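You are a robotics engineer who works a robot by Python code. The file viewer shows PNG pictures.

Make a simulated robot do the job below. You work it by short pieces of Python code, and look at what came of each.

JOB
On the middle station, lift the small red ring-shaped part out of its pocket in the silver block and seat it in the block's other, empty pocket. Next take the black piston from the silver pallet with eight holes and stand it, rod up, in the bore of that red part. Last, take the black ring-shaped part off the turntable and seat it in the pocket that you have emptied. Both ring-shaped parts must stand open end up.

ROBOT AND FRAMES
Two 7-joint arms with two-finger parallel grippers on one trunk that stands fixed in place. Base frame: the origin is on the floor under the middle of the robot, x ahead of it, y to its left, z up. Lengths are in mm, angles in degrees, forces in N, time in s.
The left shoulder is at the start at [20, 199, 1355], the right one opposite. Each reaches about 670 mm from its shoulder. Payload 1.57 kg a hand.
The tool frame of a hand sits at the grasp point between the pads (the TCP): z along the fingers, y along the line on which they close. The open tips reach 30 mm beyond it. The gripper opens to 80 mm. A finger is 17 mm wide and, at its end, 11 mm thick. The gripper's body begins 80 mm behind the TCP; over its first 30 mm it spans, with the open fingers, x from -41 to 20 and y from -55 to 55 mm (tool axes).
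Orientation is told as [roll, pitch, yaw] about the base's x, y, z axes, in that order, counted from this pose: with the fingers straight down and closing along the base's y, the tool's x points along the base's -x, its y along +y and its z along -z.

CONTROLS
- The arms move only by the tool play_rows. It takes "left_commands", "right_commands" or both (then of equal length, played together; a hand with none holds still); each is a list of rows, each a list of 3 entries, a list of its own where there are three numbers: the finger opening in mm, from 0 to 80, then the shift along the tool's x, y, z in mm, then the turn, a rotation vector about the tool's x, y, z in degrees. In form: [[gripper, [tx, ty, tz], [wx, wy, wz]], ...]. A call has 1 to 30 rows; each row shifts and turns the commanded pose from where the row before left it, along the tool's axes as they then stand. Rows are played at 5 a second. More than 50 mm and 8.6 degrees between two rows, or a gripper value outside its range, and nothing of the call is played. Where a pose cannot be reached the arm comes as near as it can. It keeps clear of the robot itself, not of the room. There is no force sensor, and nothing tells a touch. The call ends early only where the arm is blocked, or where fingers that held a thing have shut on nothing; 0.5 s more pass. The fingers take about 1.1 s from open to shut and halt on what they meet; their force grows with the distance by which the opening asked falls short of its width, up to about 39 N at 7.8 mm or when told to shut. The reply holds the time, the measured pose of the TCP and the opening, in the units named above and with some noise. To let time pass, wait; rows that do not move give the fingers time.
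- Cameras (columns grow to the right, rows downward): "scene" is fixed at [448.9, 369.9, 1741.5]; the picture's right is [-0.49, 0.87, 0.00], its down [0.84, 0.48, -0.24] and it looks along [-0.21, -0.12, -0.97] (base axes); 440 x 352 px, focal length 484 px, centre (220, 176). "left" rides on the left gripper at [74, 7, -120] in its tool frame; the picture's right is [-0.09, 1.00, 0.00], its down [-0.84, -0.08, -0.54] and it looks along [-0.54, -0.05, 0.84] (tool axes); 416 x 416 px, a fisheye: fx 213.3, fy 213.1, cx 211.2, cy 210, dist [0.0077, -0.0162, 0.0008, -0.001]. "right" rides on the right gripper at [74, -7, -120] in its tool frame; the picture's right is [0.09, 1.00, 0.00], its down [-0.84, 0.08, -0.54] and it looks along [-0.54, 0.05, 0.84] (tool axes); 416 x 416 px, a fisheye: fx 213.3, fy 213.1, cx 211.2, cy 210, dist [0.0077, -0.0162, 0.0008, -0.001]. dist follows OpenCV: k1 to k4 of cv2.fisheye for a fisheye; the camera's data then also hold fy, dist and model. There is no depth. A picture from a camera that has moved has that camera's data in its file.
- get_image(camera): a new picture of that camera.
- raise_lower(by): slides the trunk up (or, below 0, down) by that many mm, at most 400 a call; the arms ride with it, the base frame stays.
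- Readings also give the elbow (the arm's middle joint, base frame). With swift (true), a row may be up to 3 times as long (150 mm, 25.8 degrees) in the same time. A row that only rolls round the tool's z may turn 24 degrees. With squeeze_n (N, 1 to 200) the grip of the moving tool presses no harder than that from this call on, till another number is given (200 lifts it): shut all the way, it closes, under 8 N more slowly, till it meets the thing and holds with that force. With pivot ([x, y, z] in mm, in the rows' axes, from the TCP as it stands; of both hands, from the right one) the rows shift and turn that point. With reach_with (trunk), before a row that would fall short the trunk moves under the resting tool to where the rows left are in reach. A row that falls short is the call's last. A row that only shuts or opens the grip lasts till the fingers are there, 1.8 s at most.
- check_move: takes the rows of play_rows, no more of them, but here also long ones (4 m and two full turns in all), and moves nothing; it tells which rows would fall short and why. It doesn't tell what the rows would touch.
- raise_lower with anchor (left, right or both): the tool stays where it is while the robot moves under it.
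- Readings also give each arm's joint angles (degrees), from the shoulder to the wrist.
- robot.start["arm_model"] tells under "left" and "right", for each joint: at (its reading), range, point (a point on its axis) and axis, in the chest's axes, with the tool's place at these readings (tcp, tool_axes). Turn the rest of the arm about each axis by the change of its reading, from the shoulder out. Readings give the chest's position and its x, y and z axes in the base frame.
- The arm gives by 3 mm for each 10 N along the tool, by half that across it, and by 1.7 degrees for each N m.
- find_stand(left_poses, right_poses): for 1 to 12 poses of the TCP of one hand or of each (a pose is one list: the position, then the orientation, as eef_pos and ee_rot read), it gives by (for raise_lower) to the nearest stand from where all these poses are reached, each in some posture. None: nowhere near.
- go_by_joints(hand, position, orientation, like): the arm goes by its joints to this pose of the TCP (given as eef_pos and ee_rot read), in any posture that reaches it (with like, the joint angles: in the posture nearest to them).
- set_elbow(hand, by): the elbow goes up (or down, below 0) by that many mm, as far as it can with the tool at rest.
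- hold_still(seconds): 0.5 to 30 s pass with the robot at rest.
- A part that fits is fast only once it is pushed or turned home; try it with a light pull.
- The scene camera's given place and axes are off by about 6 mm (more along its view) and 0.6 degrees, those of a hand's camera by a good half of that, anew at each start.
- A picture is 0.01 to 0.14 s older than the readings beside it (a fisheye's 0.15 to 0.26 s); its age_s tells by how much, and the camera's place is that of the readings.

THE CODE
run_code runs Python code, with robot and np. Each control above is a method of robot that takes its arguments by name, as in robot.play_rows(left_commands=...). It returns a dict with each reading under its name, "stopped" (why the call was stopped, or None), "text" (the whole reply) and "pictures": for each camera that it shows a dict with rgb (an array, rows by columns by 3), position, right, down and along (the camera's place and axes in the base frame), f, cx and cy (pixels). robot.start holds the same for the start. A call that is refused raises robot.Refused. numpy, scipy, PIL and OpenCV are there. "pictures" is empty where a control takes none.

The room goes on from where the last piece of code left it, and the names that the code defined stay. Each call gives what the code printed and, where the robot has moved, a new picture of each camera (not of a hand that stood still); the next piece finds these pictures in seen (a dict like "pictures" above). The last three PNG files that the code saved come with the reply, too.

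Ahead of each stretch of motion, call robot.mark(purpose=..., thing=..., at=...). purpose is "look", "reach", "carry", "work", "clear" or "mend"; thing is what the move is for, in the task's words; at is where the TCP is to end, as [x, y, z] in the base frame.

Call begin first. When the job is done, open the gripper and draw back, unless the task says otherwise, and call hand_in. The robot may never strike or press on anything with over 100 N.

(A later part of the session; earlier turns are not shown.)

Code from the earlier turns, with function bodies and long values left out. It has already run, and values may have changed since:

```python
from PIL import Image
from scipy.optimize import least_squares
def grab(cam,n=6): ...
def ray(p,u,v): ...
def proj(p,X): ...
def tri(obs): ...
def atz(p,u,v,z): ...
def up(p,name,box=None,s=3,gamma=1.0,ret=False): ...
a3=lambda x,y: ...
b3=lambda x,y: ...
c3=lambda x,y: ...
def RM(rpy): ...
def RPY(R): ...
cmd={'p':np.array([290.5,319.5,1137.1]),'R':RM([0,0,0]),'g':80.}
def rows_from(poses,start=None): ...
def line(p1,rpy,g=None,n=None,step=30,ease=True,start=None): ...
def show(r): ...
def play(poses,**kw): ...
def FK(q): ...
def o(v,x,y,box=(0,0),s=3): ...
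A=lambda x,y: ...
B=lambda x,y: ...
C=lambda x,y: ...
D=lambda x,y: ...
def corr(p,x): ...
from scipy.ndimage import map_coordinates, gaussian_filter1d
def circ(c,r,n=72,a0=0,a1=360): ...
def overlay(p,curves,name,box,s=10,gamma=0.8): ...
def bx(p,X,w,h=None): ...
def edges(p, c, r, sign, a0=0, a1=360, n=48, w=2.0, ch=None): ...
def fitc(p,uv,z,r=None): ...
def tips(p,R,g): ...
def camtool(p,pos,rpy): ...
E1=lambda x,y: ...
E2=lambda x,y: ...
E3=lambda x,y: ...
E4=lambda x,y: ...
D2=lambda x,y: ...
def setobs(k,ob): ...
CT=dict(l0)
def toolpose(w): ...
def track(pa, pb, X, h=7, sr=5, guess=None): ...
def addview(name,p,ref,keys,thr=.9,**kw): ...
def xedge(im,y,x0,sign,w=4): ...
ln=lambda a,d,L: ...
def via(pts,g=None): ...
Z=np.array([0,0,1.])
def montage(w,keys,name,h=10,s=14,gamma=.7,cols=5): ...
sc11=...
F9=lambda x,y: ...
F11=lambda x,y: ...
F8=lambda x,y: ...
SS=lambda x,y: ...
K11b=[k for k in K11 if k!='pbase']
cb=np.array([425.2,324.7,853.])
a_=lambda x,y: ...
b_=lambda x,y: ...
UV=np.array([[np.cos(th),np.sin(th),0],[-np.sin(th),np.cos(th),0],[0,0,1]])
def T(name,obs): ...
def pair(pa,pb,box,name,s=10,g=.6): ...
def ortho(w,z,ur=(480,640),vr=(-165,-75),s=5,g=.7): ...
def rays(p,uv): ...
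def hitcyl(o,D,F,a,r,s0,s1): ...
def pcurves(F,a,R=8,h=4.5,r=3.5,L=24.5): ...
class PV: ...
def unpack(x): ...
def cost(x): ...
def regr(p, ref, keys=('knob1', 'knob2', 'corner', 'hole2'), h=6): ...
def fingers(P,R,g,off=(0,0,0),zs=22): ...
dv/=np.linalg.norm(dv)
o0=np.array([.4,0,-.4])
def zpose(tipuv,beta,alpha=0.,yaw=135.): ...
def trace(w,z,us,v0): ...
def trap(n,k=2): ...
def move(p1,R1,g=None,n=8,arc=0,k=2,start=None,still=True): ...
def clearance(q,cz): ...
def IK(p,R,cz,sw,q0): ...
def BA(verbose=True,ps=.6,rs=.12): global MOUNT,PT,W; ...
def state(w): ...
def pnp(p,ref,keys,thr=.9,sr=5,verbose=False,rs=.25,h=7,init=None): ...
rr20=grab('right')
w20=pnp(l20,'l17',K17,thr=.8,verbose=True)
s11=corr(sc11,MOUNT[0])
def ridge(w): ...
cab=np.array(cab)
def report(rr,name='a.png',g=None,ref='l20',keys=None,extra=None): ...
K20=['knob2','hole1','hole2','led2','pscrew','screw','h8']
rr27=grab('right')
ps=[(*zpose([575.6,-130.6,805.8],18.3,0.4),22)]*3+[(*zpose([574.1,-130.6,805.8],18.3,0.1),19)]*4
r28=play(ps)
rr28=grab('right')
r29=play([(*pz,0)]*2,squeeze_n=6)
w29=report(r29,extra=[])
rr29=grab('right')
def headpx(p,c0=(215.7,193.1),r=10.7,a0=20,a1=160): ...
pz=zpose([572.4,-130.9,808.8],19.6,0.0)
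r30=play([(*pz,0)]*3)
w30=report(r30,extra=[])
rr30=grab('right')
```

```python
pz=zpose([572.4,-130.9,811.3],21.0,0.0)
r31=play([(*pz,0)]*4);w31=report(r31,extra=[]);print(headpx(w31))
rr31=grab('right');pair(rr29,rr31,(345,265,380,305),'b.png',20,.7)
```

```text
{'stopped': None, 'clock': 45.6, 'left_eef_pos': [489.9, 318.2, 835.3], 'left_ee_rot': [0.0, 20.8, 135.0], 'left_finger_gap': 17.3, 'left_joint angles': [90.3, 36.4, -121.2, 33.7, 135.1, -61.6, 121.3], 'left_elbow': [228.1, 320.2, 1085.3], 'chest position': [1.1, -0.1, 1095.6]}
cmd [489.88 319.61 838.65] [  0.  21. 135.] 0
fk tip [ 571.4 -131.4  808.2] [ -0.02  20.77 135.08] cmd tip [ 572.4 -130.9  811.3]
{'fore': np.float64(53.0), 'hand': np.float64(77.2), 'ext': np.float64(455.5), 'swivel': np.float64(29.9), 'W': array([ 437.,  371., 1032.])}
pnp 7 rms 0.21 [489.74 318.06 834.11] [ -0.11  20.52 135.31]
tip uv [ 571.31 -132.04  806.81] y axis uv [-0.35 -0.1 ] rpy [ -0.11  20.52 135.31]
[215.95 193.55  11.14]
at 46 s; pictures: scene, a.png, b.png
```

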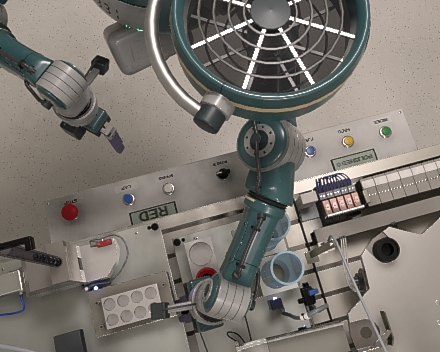

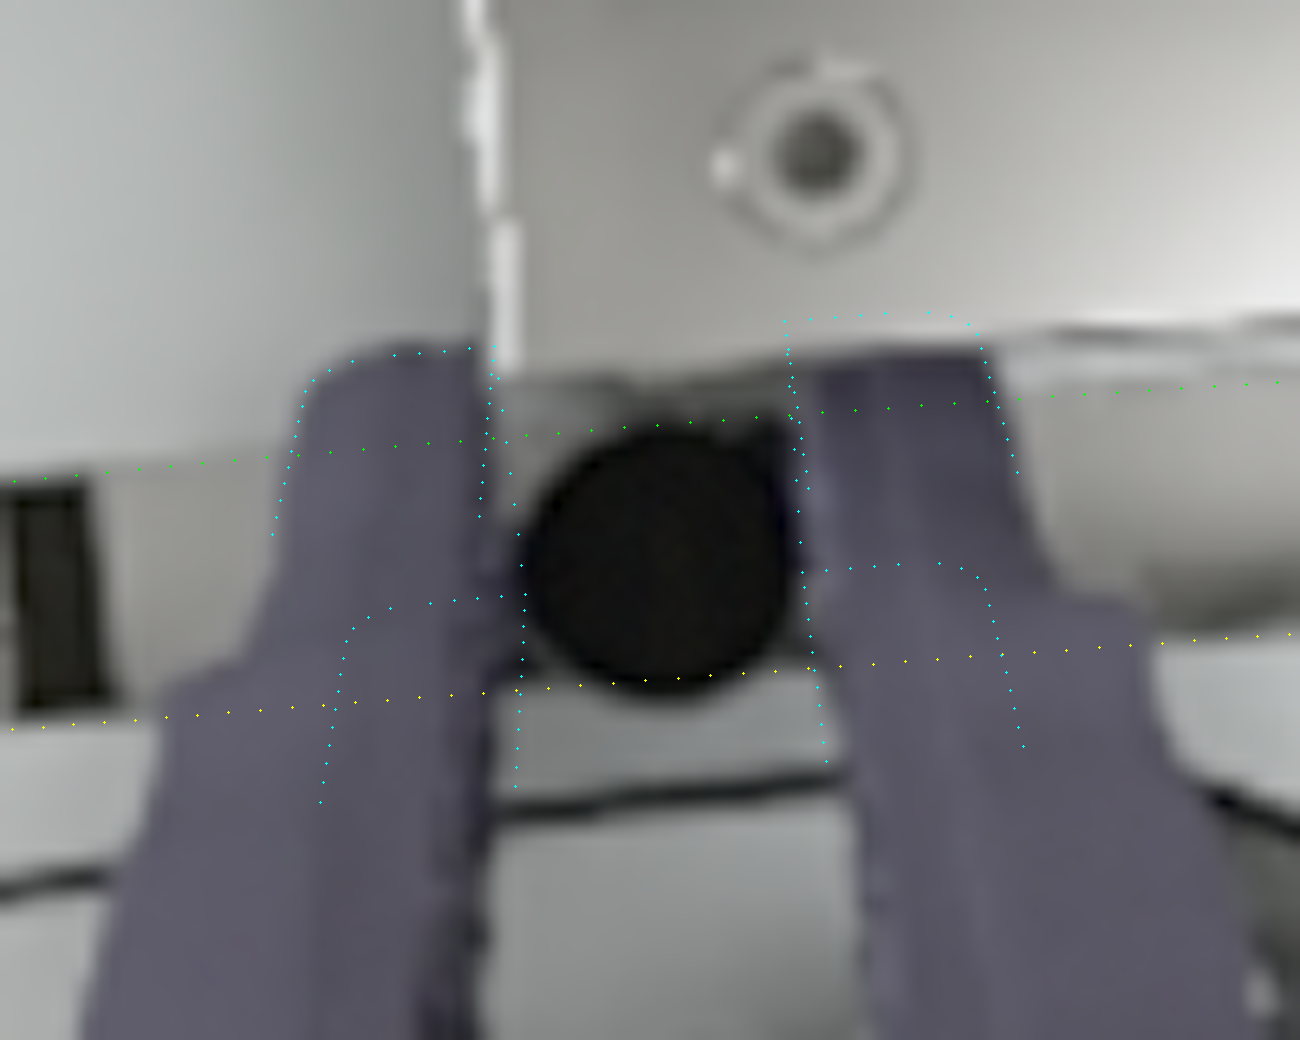

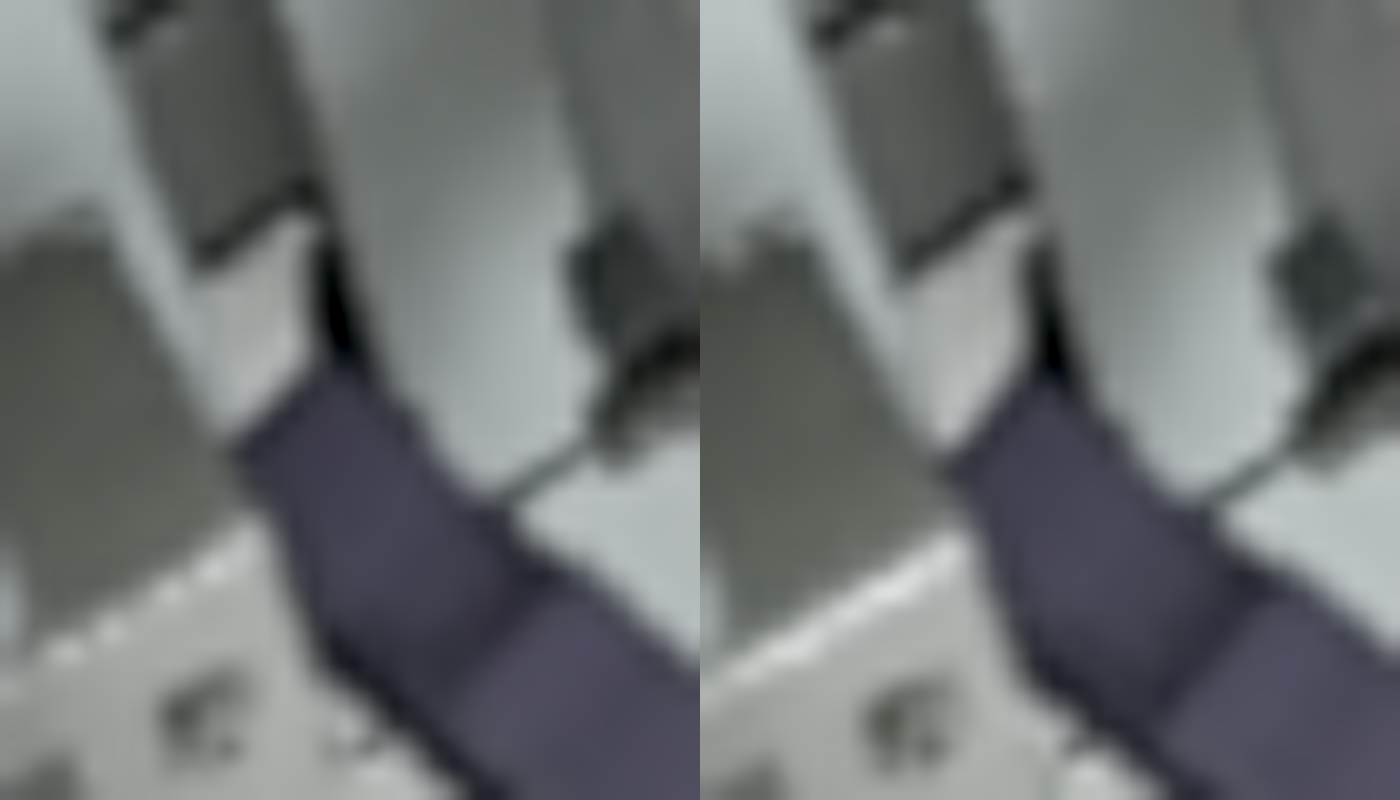

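```python
path=[(575,-131.2,811.5,19.8,.5,135),(578,-131.3,812.5,21,.9,135),(582,-131.4,814.5,23,1.4,135),(585,-131.4,818,25,1.8,135),(586,-131.4,823,26,1.8,135),(586,-131.4,830,26,1.8,135),(586,-131.4,840,26,1.8,135),
(584,-131,856,25,2,135),(578,-131,874,23,2,134),(568,-137,889,20,4,130),(555,-160,893,16,8,125),(545,-185,890,13,11,119),(540,-197,885,11,13,115),(540,-197,885,11,13,115)]
ps=[(*zpose(x[:3],*x[3:]),0) for x in path]
q=np.array(r31['left_joint angles'])
for p_,R_x,_ in ps[:8]:
    q,c_=IK(p_,R_x,1095,25,q);print(round(c_,2),{k:float(v) for k,v in clearance(q,1095).items() if k!='W'})
txt=robot.check_move(left_commands=rows_from(ps))['text'];print(txt)
if txt.startswith('every'):
    robot.mark(purpose='mend',thing='black piston',at=list(ps[-1][0]))
    r32=play(ps)
    l32=grab('left');rr32=grab('right');sc32=grab('scene')
    up(l32,'a.png',(165,150,265,230),13,.55);up(rr32,'b.png',(310,270,416,376),10,.7);print(headpx(l32))
```

```text
0.0 {'fore': 54.3, 'hand': 82.4, 'ext': 457.8, 'swivel': 25.0}
0.0 {'fore': 52.8, 'hand': 78.2, 'ext': 457.5, 'swivel': 25.0}
0.0 {'fore': 50.8, 'hand': 71.3, 'ext': 456.8, 'swivel': 25.0}
0.0 {'fore': 47.9, 'hand': 65.0, 'ext': 455.6, 'swivel': 25.0}
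0.0 {'fore': 48.3, 'hand': 63.4, 'ext': 454.8, 'swivel': 25.0}
0.0 {'fore': 53.6, 'hand': 66.4, 'ext': 454.0, 'swivel': 25.0}
0.0 {'fore': 61.7, 'hand': 70.7, 'ext': 453.0, 'swivel': 25.0}
0.0 {'fore': 77.9, 'hand': 80.0, 'ext': 450.3, 'swivel': 25.0}
every row is in reach
{'stopped': 'stopped in row 1 (left hand): the arm was blocked; the commanded pose is now the measured one', 'clock': 48.5, 'left_eef_pos': [491.5, 319.7, 856.2], 'left_ee_rot': [-0.7, 21.5, 134.9], 'left_finger_gap': 17.7, 'left_joint angles': [75.0, 39.4, -63.5, 38.2, 85.8, -76.6, 129.2], 'left_elbow': [214.4, 335.2, 1054.0], 'chest position': [-0.1, 0.2, 1096.8]}
cmd [514.17 242.99 913.45] [-12.28   6.34 113.14] 0
clock: 48.5
left_eef_pos: [491.5, 319.7, 856.2]
left_ee_rot: [-0.7, 21.5, 134.9]
left_finger_gap: 17.7
left_joint angles: [75.0, 39.4, -63.5, 38.2, 85.8, -76.6, 129.2]
left_elbow: [214.4, 335.2, 1054.0]
right_eef_pos: [294.4, 10.2, 872.1]
right_ee_rot: [0.1, -0.1, -0.1]
right_finger_gap: 79.8
right_joint angles: [76.1, 7.8, -78.3, 96.7, 77.2, -101.1, 86.1]
right_elbow: [252.5, -206.0, 1043.4]
left joints allow a turn about the tool's z of: [300.0, -40.0]
trunk travel left (down, up): [-472.0, 768.0]
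chest position: [-0.1, 0.2, 1096.8]
chest axes: [[1.0, 0.0, 0.0001], [0.0, 1.0, 0.0001], [-0.0001, -0.0001, 1.0]]
stopped in row 1 (left hand): the arm was blocked; the commanded pose is now the measured one
[215.96 193.7   11.19]
at 48 s; pictures: scene, left, a.png, b.png
```

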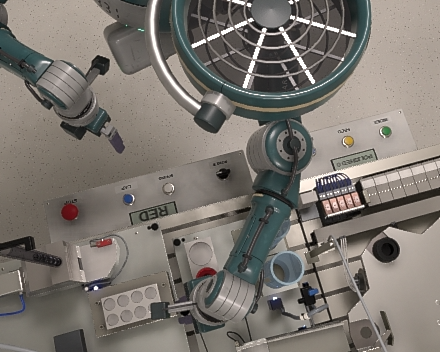

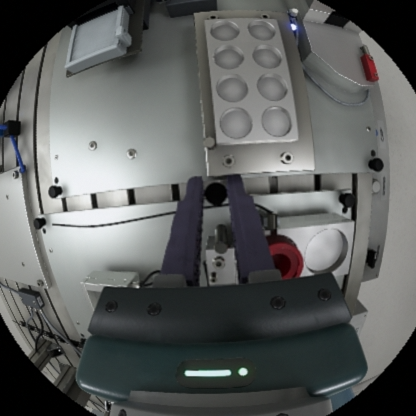

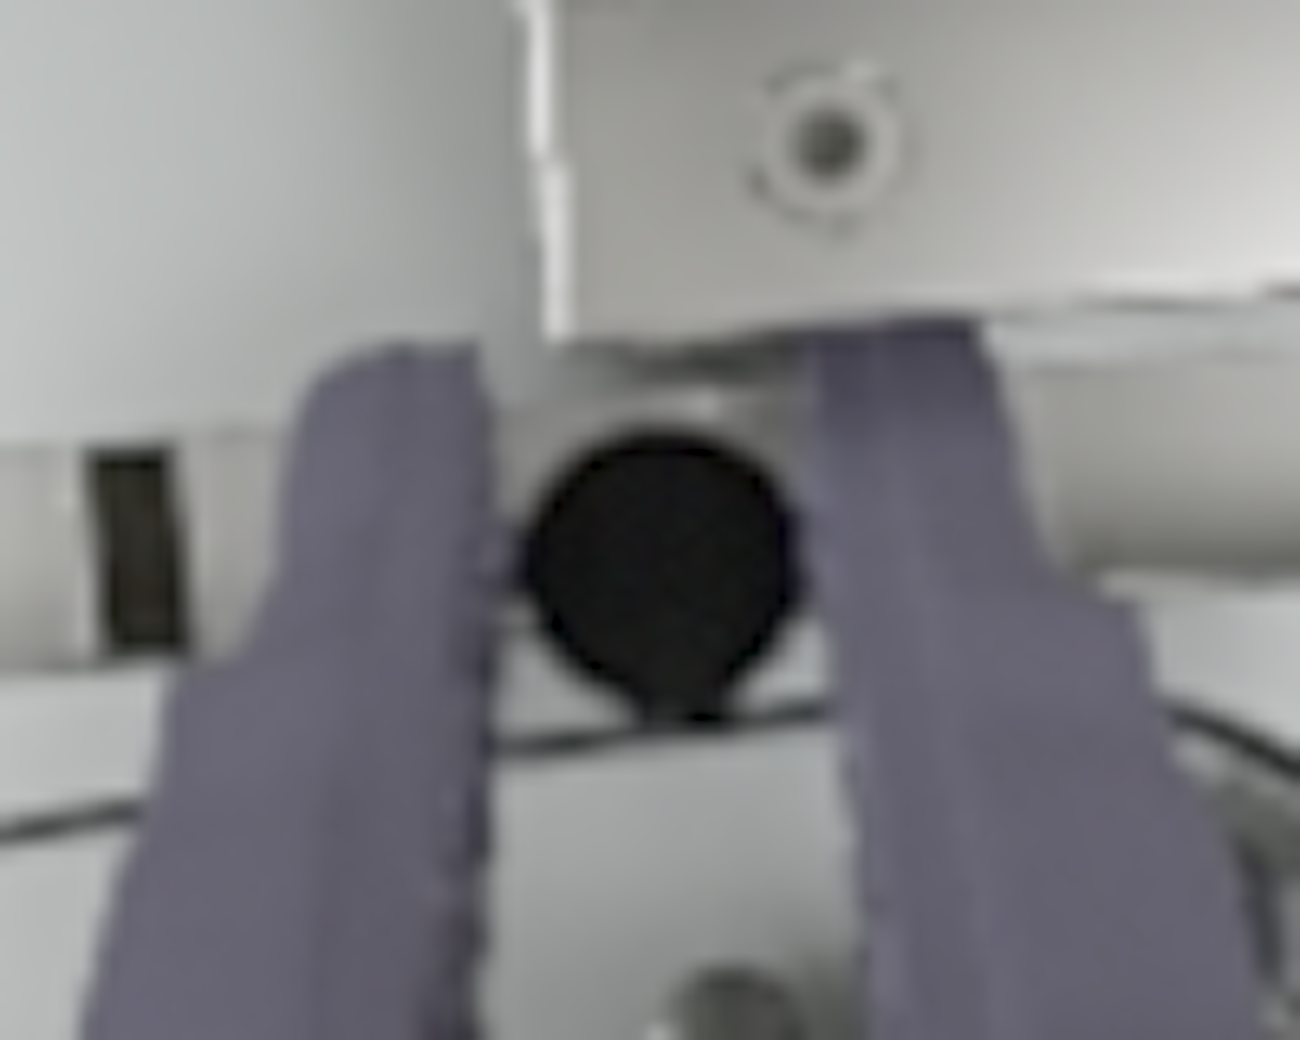

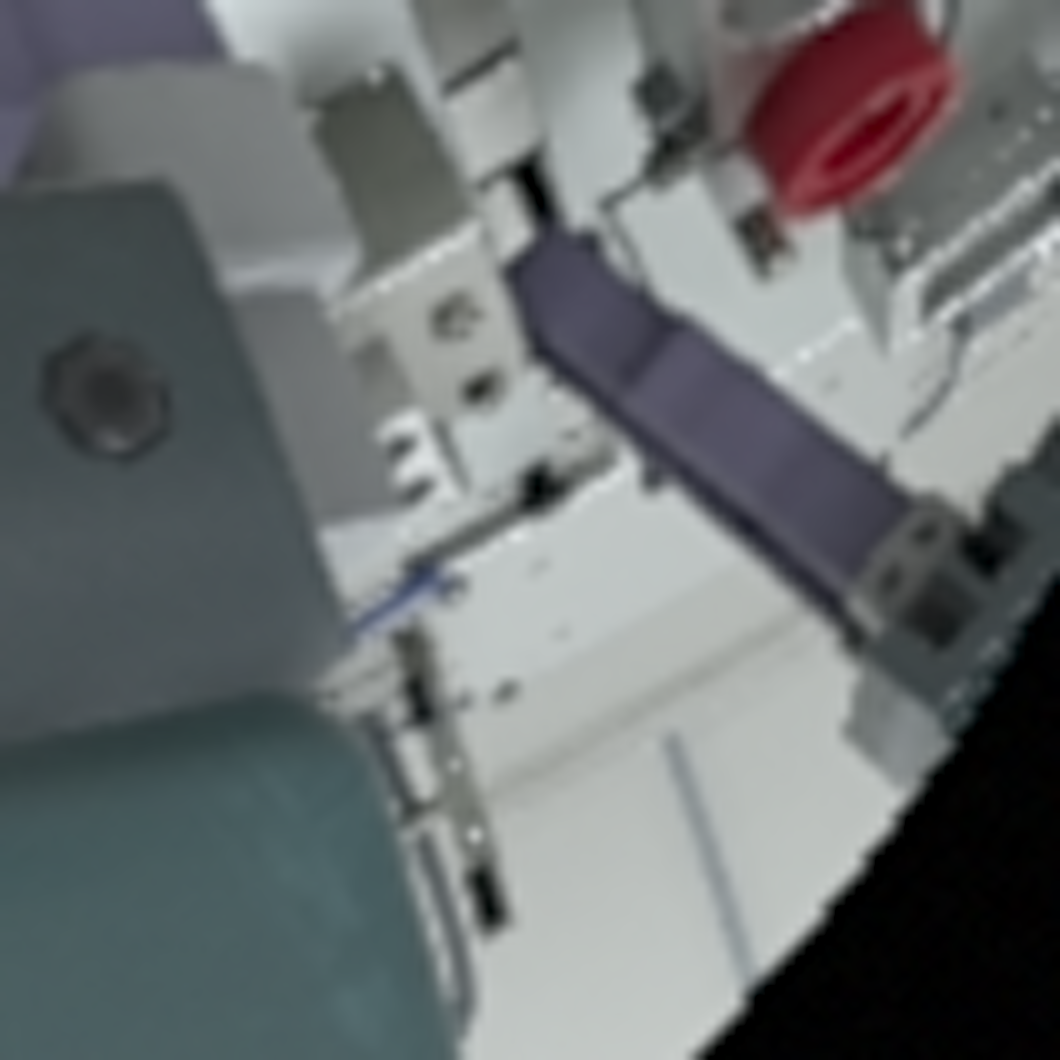

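```python
cmd['p']=np.array(r32['left_eef_pos']);cmd['R']=RM(r32['left_ee_rot']);cmd['g']=0
print(clearance(r32['left_joint angles'],r32['chest position'][2]))
w32=pnp(l32,'l20',K20,thr=.8);P32,R32=state(w32)
wr32=corr(rr32,MOUNT[2])
X=np.array([PT['knob1'],PT['knob2'],PT['hole1'],PT['hole2'],PT['post'],PT['pscrew'],cb]);U=np.array([[657,228],[428,218],[683,133],[332,196],[873,592],[590,658],[962,478]])/9+[290,230]
wr20=corr(rr20,MOUNT[2]);s=least_squares(lambda x:np.r_[x/[1.5,1.5,1.5,.3,.3,.3],((proj(corr(wr20,x),X)-U)/.3).ravel()],np.zeros(6));wr20=corr(wr20,s.x);print((proj(wr20,X)-U).round(1).tolist())
wr32=regr(rr32,wr20,keys=('knob1','knob2','hole2','post'))
ct=corr(CT,MOUNT[1]);o_,d_=ray(ct,215.96,193.6);hc_t=o_+d_*(26.5-o_[2])/d_[2];print('head in tool',hc_t,'uv',UV@(P32+R32@hc_t))
def pis(P,R,rel,lat=0,hc=None):
    a=R@np.array([-np.sin(np.radians(rel)),np.sin(np.radians(lat)),np.cos(np.radians(rel))]);a/=np.linalg.norm(a);return P+R@(hc_t if hc is None else hc)-2.35*a,a
tl=[]
for rel in (36,42,48):
    F_,a_x=pis(P32,R32,rel,4);cc=pcurves(F_,a_x,8.8,4.7,3.5,24.7);print(rel,'rod tip',(UV@(F_+24.7*a_x)).round(1))
    tl.append(np.vstack([overlay(w32,cc+[cab@UV],None,bx(w32,F_,22),10,.5),overlay(wr32,cc+[fingers(P32,R32,17.7,o0)],None,bx(wr32,F_+8*a_x,11),20,.6)]))
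Image.fromarray(np.hstack(tl)).save('a.png')
pair(sc11,sc32,(230,180,320,310),'b.png',7,.8)
```

```text
{'fore': np.float64(39.7), 'hand': np.float64(81.5), 'ext': np.float64(451.9), 'swivel': np.float64(-19.6), 'W': array([ 435.,  373., 1051.])}
pnp 7 rms 0.17 [490.35 319.53 853.37] [ -0.75  21.26 135.  ]
tip uv [ 573.05 -131.78  826.22] y axis uv [-0.27 -0.7 ] rpy [ -0.75  21.26 135.  ]
[[0.2, 0.0], [0.3, -0.1], [0.1, -0.0], [-0.3, 0.1], [0.3, 0.5], [0.2, -0.3], [-0.7, -0.2]]
shift [0.2  0.15]
head in tool [-5.24831099  0.10259064 26.5       ] uv [ 572.91580373 -125.50407918  826.77566707]
36 rod tip [ 571.6 -119.8  805.2]
42 rod tip [ 571.6 -117.6  805.9]
48 rod tip [ 571.6 -115.5  806.8]
at 48 s; pictures: a.png, b.png
```

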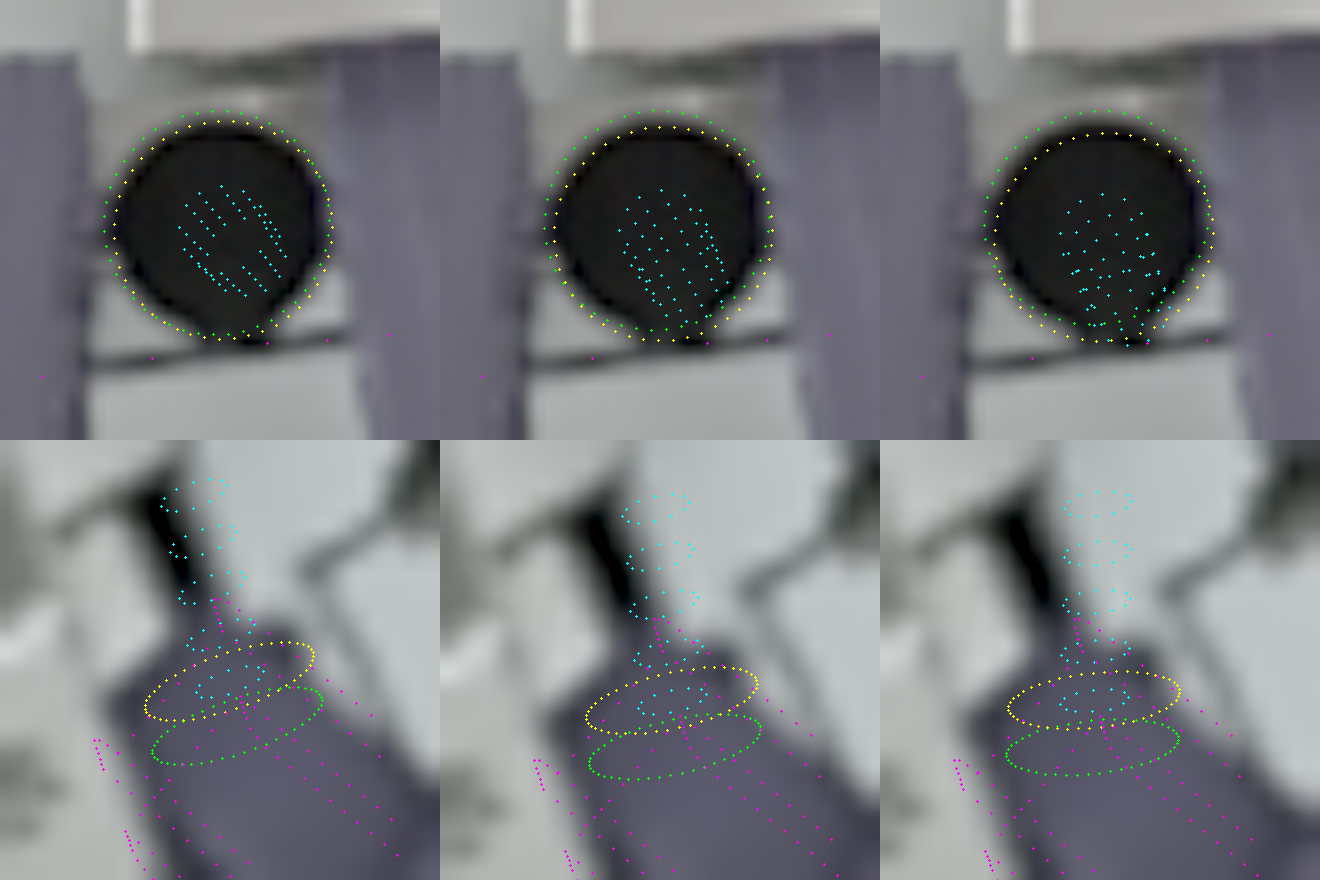

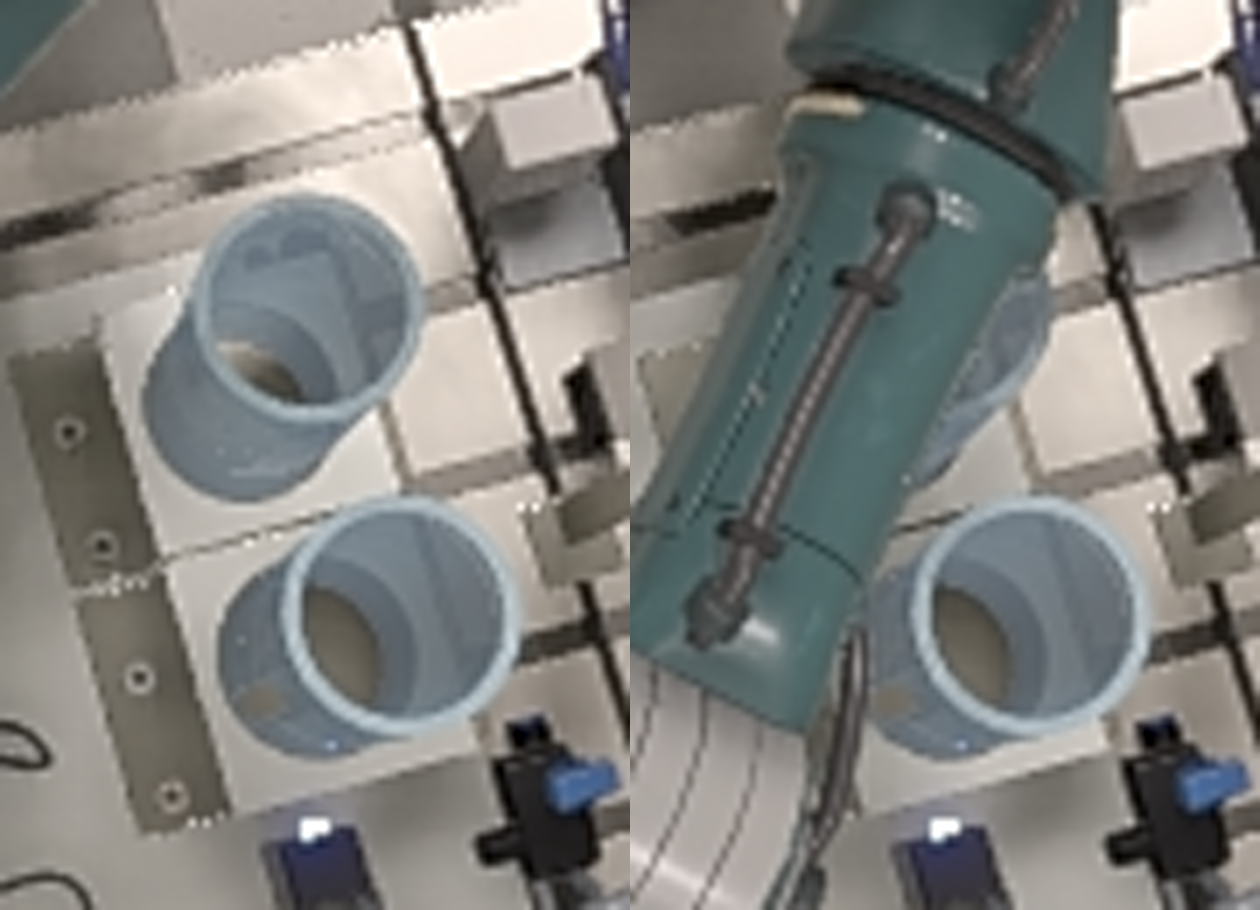

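```python
robot.mark(purpose='mend',thing='black piston',at=list(cmd['p']+60*Z))
r33=robot.raise_lower(by=60);show(r33);cmd['p'][2]+=60
print(clearance(r33['left_joint angles'],r33['chest position'][2]))
l33=grab('left');rr33=grab('right')
up(l33,'a.png',(165,150,265,230),13,.55);up(rr33,'b.png',(330,240,416,326),12,.7);print(headpx(l33))
```

```text
{'stopped': None, 'clock': 49.8, 'left_eef_pos': [490.3, 320.0, 914.4], 'left_ee_rot': [-0.7, 21.5, 134.9], 'left_finger_gap': 17.7, 'left_joint angles': [75.2, 39.3, -63.8, 37.9, 86.0, -76.5, 129.0], 'left_elbow': [216.6, 333.5, 1116.7], 'chest position': [-0.6, -0.1, 1154.8]}
{'fore': np.float64(98.1), 'hand': np.float64(102.9), 'ext': np.float64(452.1), 'swivel': np.float64(-19.4), 'W': array([ 435.,  373., 1110.])}
[215.95 193.66  11.12]
at 50 s; pictures: scene, right, left, a.png, b.png
```

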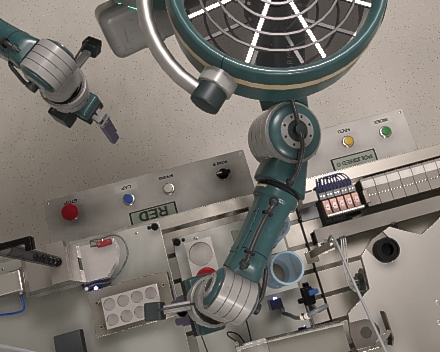

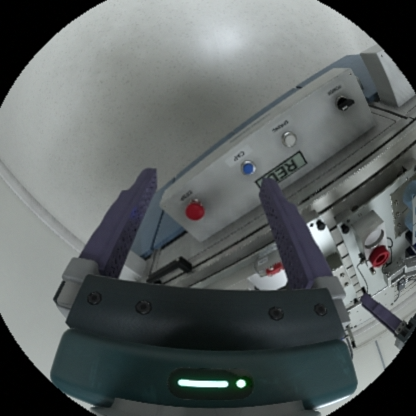

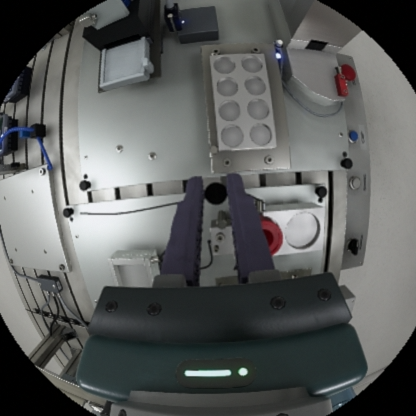

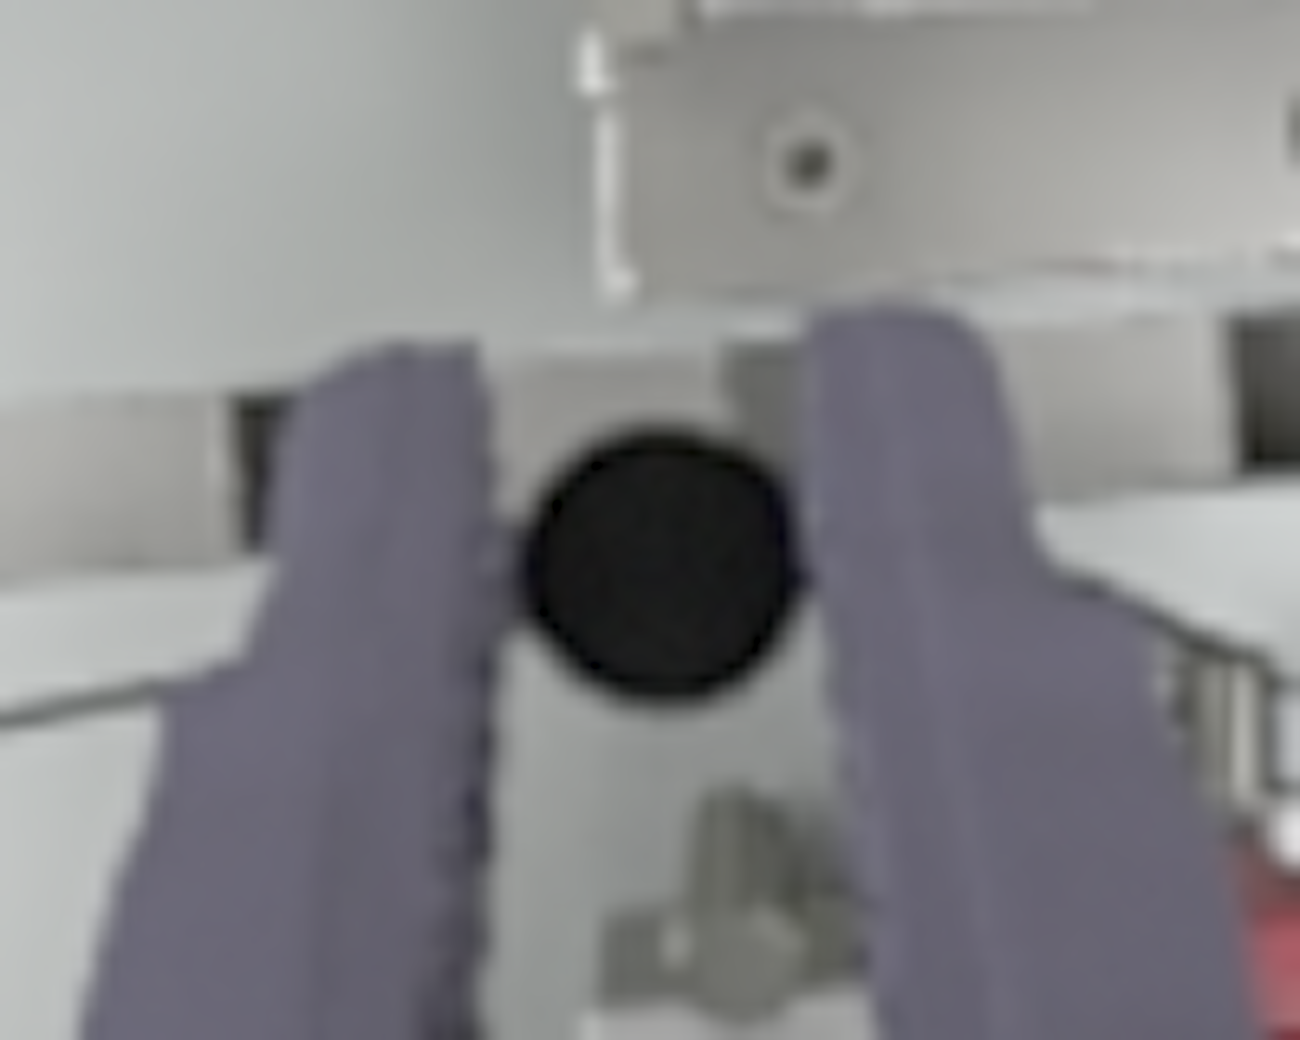

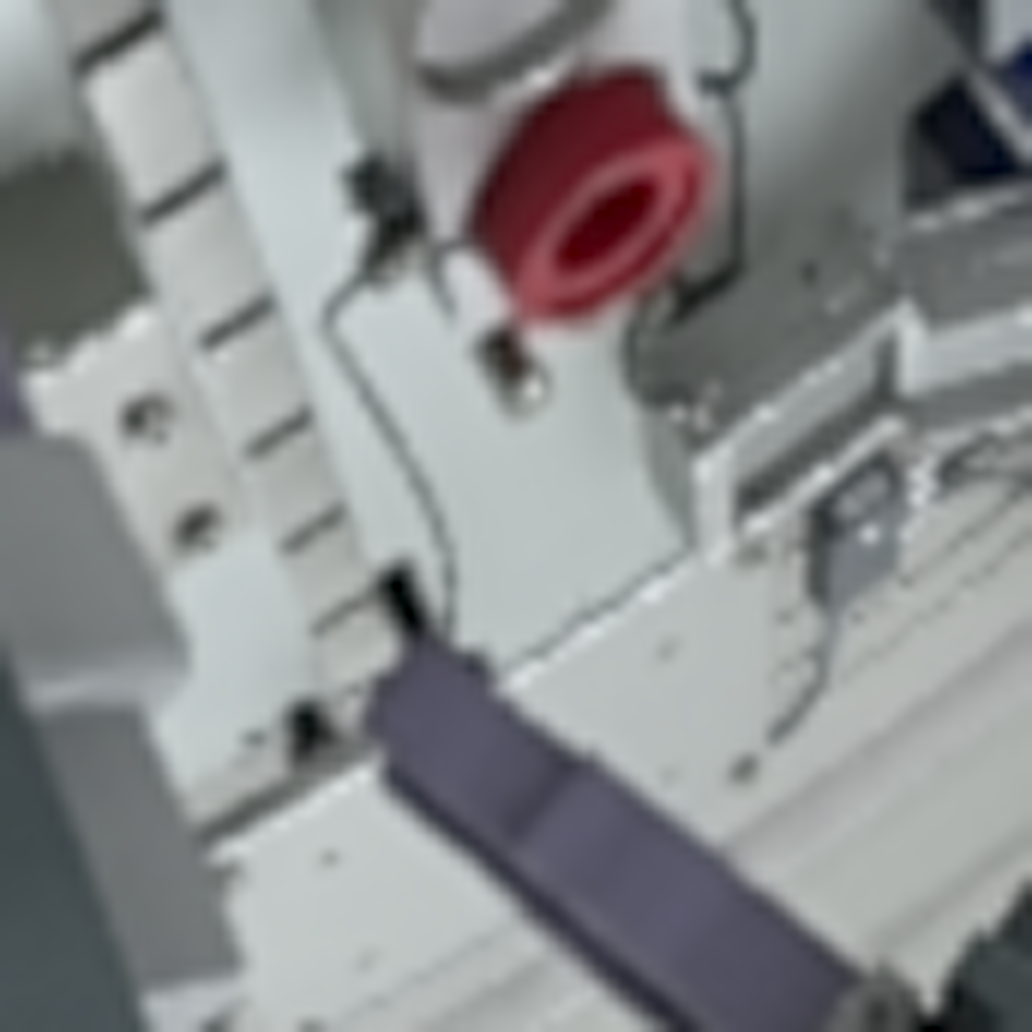

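```python
hc_t=o_+d_*(28.3-o_[2])/d_[2];print(hc_t)
def ppose(puv,theta,yaw=45.,roll=0.):
    R=RM([roll,-theta,yaw]);return UV.T@np.array(puv,float)-R@hc_t,R
p,R=ppose([490,-175,865],20)
ps=move(p,R,0,n=16,arc=20)
q=np.array(r33['left_joint angles'])
for p_,R_x,_ in ps[::2]:
    q,c_=IK(p_,R_x,1155,-60,q);F_,a_x=pis(p_,R_x,35);print(round(c_,2),(UV@(F_+24.7*a_x)).round(0),{k:float(v) for k,v in clearance(q,1155).items() if k!='W'})
txt=robot.check_move(left_commands=rows_from(ps))['text'];print(txt)
if txt.startswith('every'):
    robot.mark(purpose='mend',thing='black piston',at=list(p))
    r34=play(ps+ps[-1:])
    l34=grab('left');rr34=grab('right');sc34=grab('scene')
    w34=pnp(l34,'l11',K11b+['h8'],thr=.8,verbose=True);P34,R34=toolpose(w34);print('pivot',UV@(P34+R34@hc_t),headpx(l34))
    up(l34,'a.png',(150,110,280,230),10,.6);up(sc34,'b.png',(95,230,195,320),11,.7)
    Image.fromarray(np.hstack([ortho(w,840,(470,530),(-200,-130),6,.8) for w in (w20,s11,w34)])).save('c.png')
```

```text
[-6.22114337  0.04948964 28.3       ]
0.0 [ 572. -121.  867.] {'fore': 74.8, 'hand': 107.2, 'ext': 451.5, 'swivel': -60.0}
0.0 [ 564. -125.  871.] {'fore': 77.9, 'hand': 122.4, 'ext': 447.1, 'swivel': -60.0}
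0.0 [ 555. -130.  875.] {'fore': 81.8, 'hand': 140.5, 'ext': 440.7, 'swivel': -60.0}
0.0 [ 547. -137.  877.] {'fore': 86.1, 'hand': 158.0, 'ext': 433.1, 'swivel': -60.0}
0.0 [ 538. -144.  875.] {'fore': 92.0, 'hand': 169.5, 'ext': 424.5, 'swivel': -60.0}
0.0 [ 529. -153.  870.] {'fore': 100.4, 'hand': 180.6, 'ext': 415.1, 'swivel': -60.0}
0.0 [ 519. -164.  862.] {'fore': 112.1, 'hand': 192.4, 'ext': 405.6, 'swivel': -60.0}
0.0 [ 510. -173.  854.] {'fore': 123.8, 'hand': 201.9, 'ext': 397.8, 'swivel': -60.0}
0.0 [ 508. -175.  852.] {'fore': 126.3, 'hand': 203.8, 'ext': 396.3, 'swivel': -60.0}
every row is in reach
{'stopped': None, 'clock': 53.7, 'left_eef_pos': [459.4, 211.1, 890.4], 'left_ee_rot': [-0.1, -20.0, 45.0], 'left_finger_gap': 17.7, 'left_joint angles': [77.9, 30.7, -86.7, 75.6, 60.4, -84.8, 92.0], 'left_elbow': [236.0, 297.1, 1111.4], 'chest position': [0.0, -0.2, 1157.9]}
cmd [459.28 211.73 889.47] [  0. -20.  45.] 0
pnp 8 rms 4.0 [459.4  211.14 888.77] [ -0.24 -20.22  45.01]
{'knob1': 0.5, 'knob2': 1.2, 'hole1': 0.4, 'hole2': 0.3, 'corner2': 15.9, 'led': 0.2, 'led2': 0.1, 'post': 0.9}
pivot [ 489.75729619 -175.61297716  864.36186971] [215.29 194.01  10.63]
at 54 s; pictures: scene, left, a.png, b.png, c.png
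```

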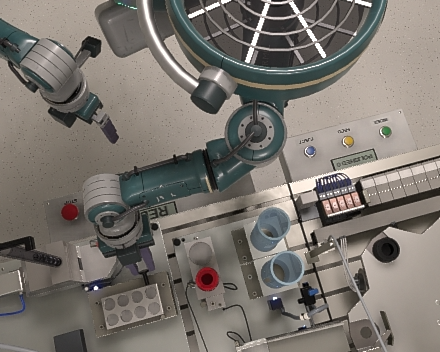

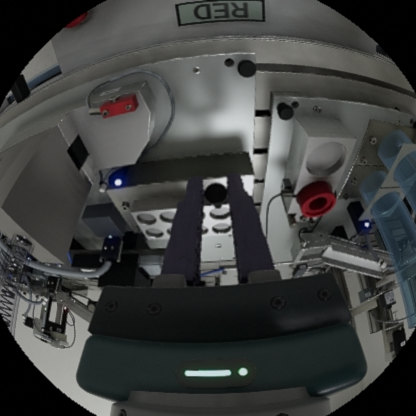

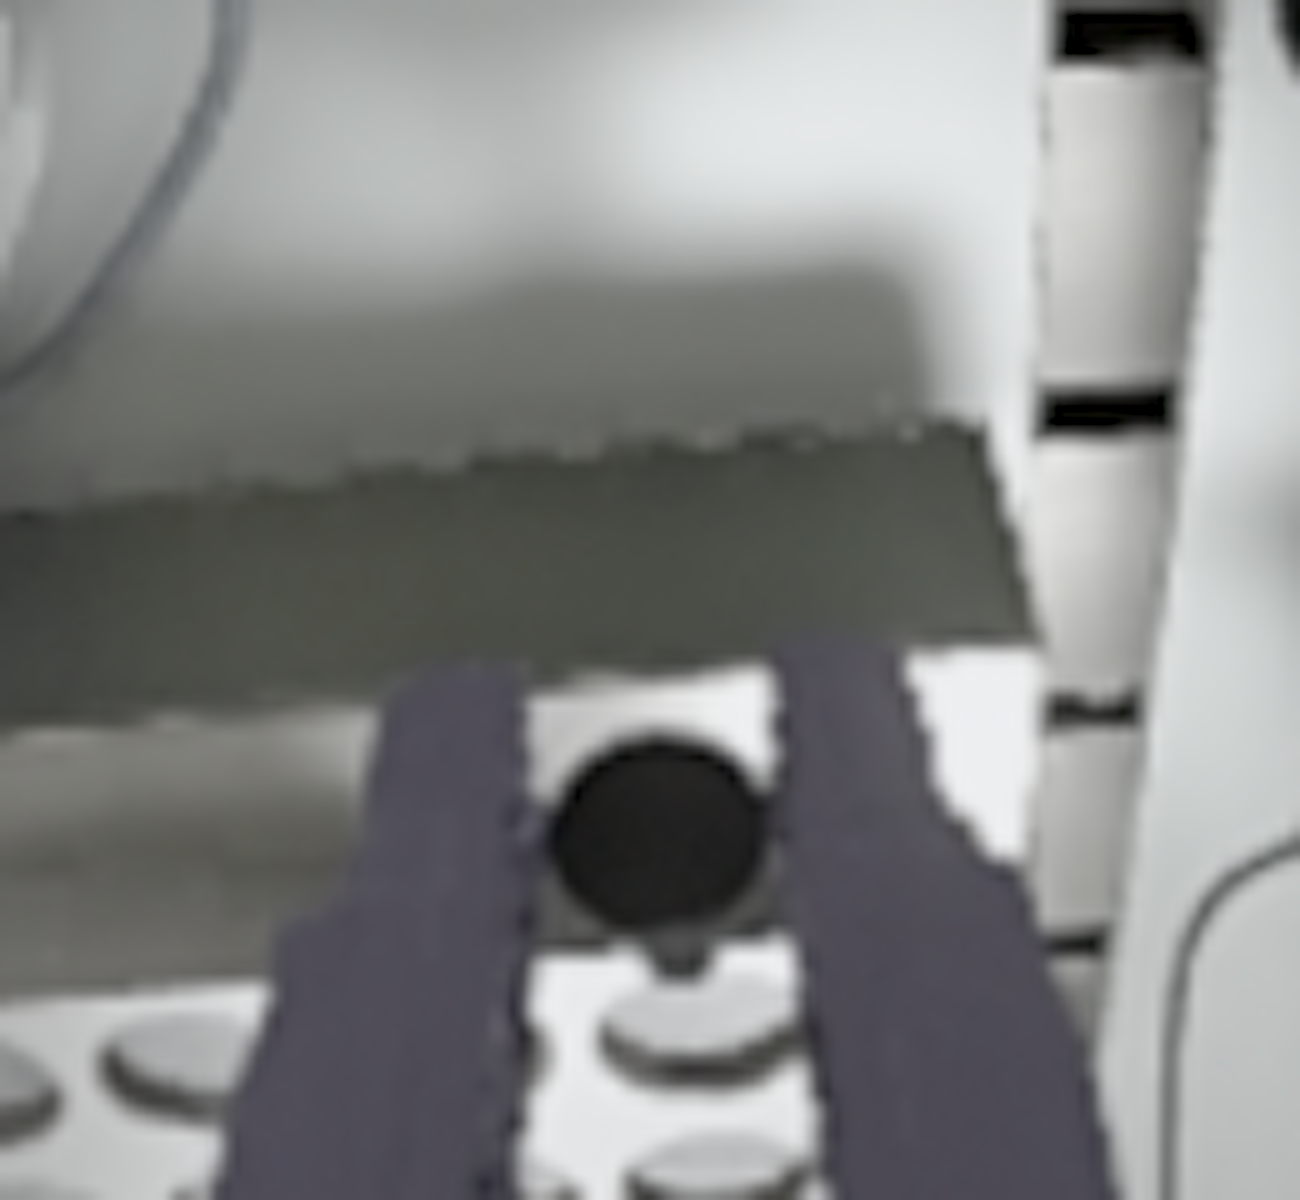

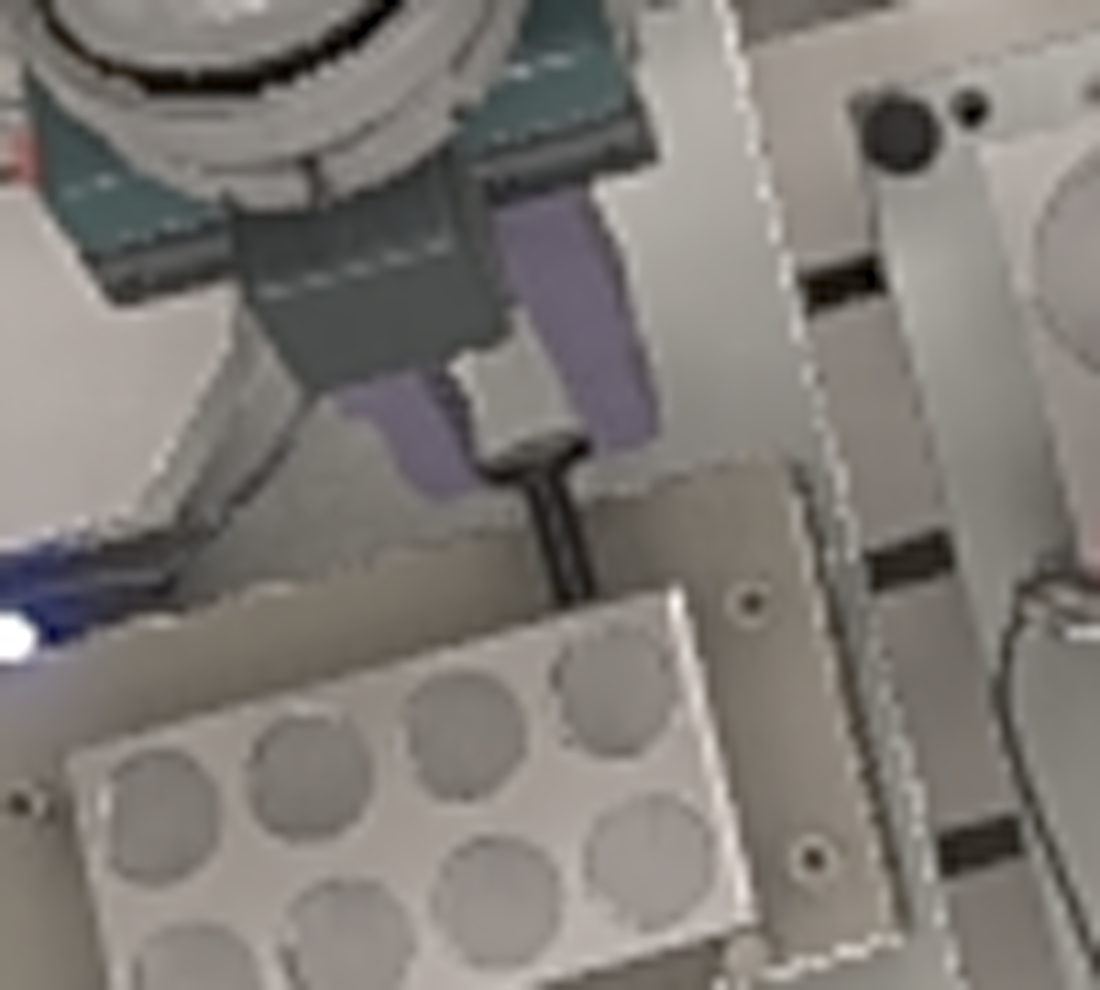

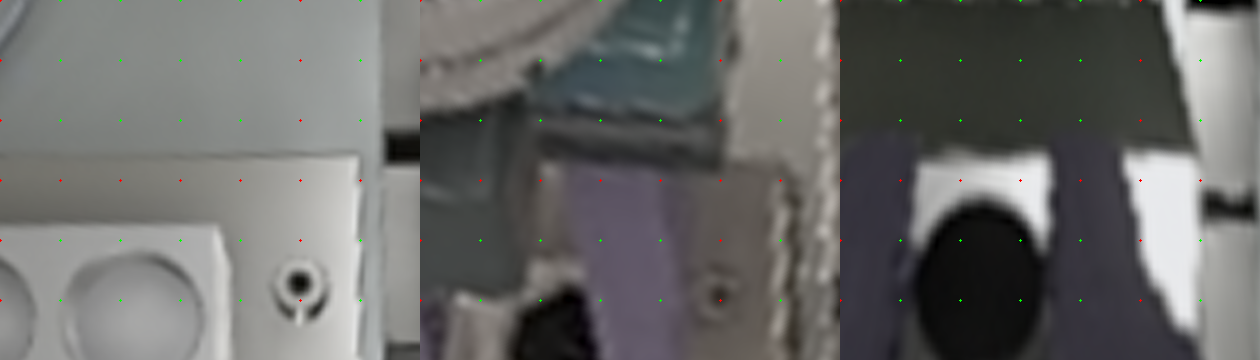

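```python
K34=['knob1','knob2','hole1','hole2','led','led2','post','s1','s2','s3','screw']
w34=pnp(l34,'l11',K34,thr=.75,verbose=True,sr=3);P34,R34=toolpose(w34)
s34=corr(sc34,MOUNT[0]);tl=[]
for rel in (45,52,59):
    F_,a_x=pis(P34,R34,rel,1);cc=pcurves(F_,a_x,8.5,4.7,3.5,24.7);print(rel,'rod tip',(UV@(F_+24.7*a_x)).round(1))
    tl.append(np.vstack([overlay(w34,cc,None,bx(w34,F_+5*a_x,22),10,.5),overlay(s34,cc+[fingers(P34,R34,17.7,o0+2.3*dv)],None,bx(s34,F_+10*a_x,11),20,.7)]))
Image.fromarray(np.hstack(tl)).save('a.png')
pair(l33,l34,(195,172,237,216),'b.png',16,.45)
up(rr34,'c.png',(290,230,416,356),8,.7)
```

```text
pnp 7 rms 0.42 [459.74 211.21 888.75] [ -0.16 -20.11  44.98]
{'knob1': 0.7, 'knob2': 1.0, 'hole1': 0.5, 'hole2': 0.1, 'led': 0.2, 'led2': 0.2, 'post': 0.9}
45 rod tip [ 510.3 -175.4  854.9]
52 rod tip [ 511.3 -175.4  857.4]
59 rod tip [ 512.  -175.4  860.1]
at 54 s; pictures: a.png, b.png, c.png
```

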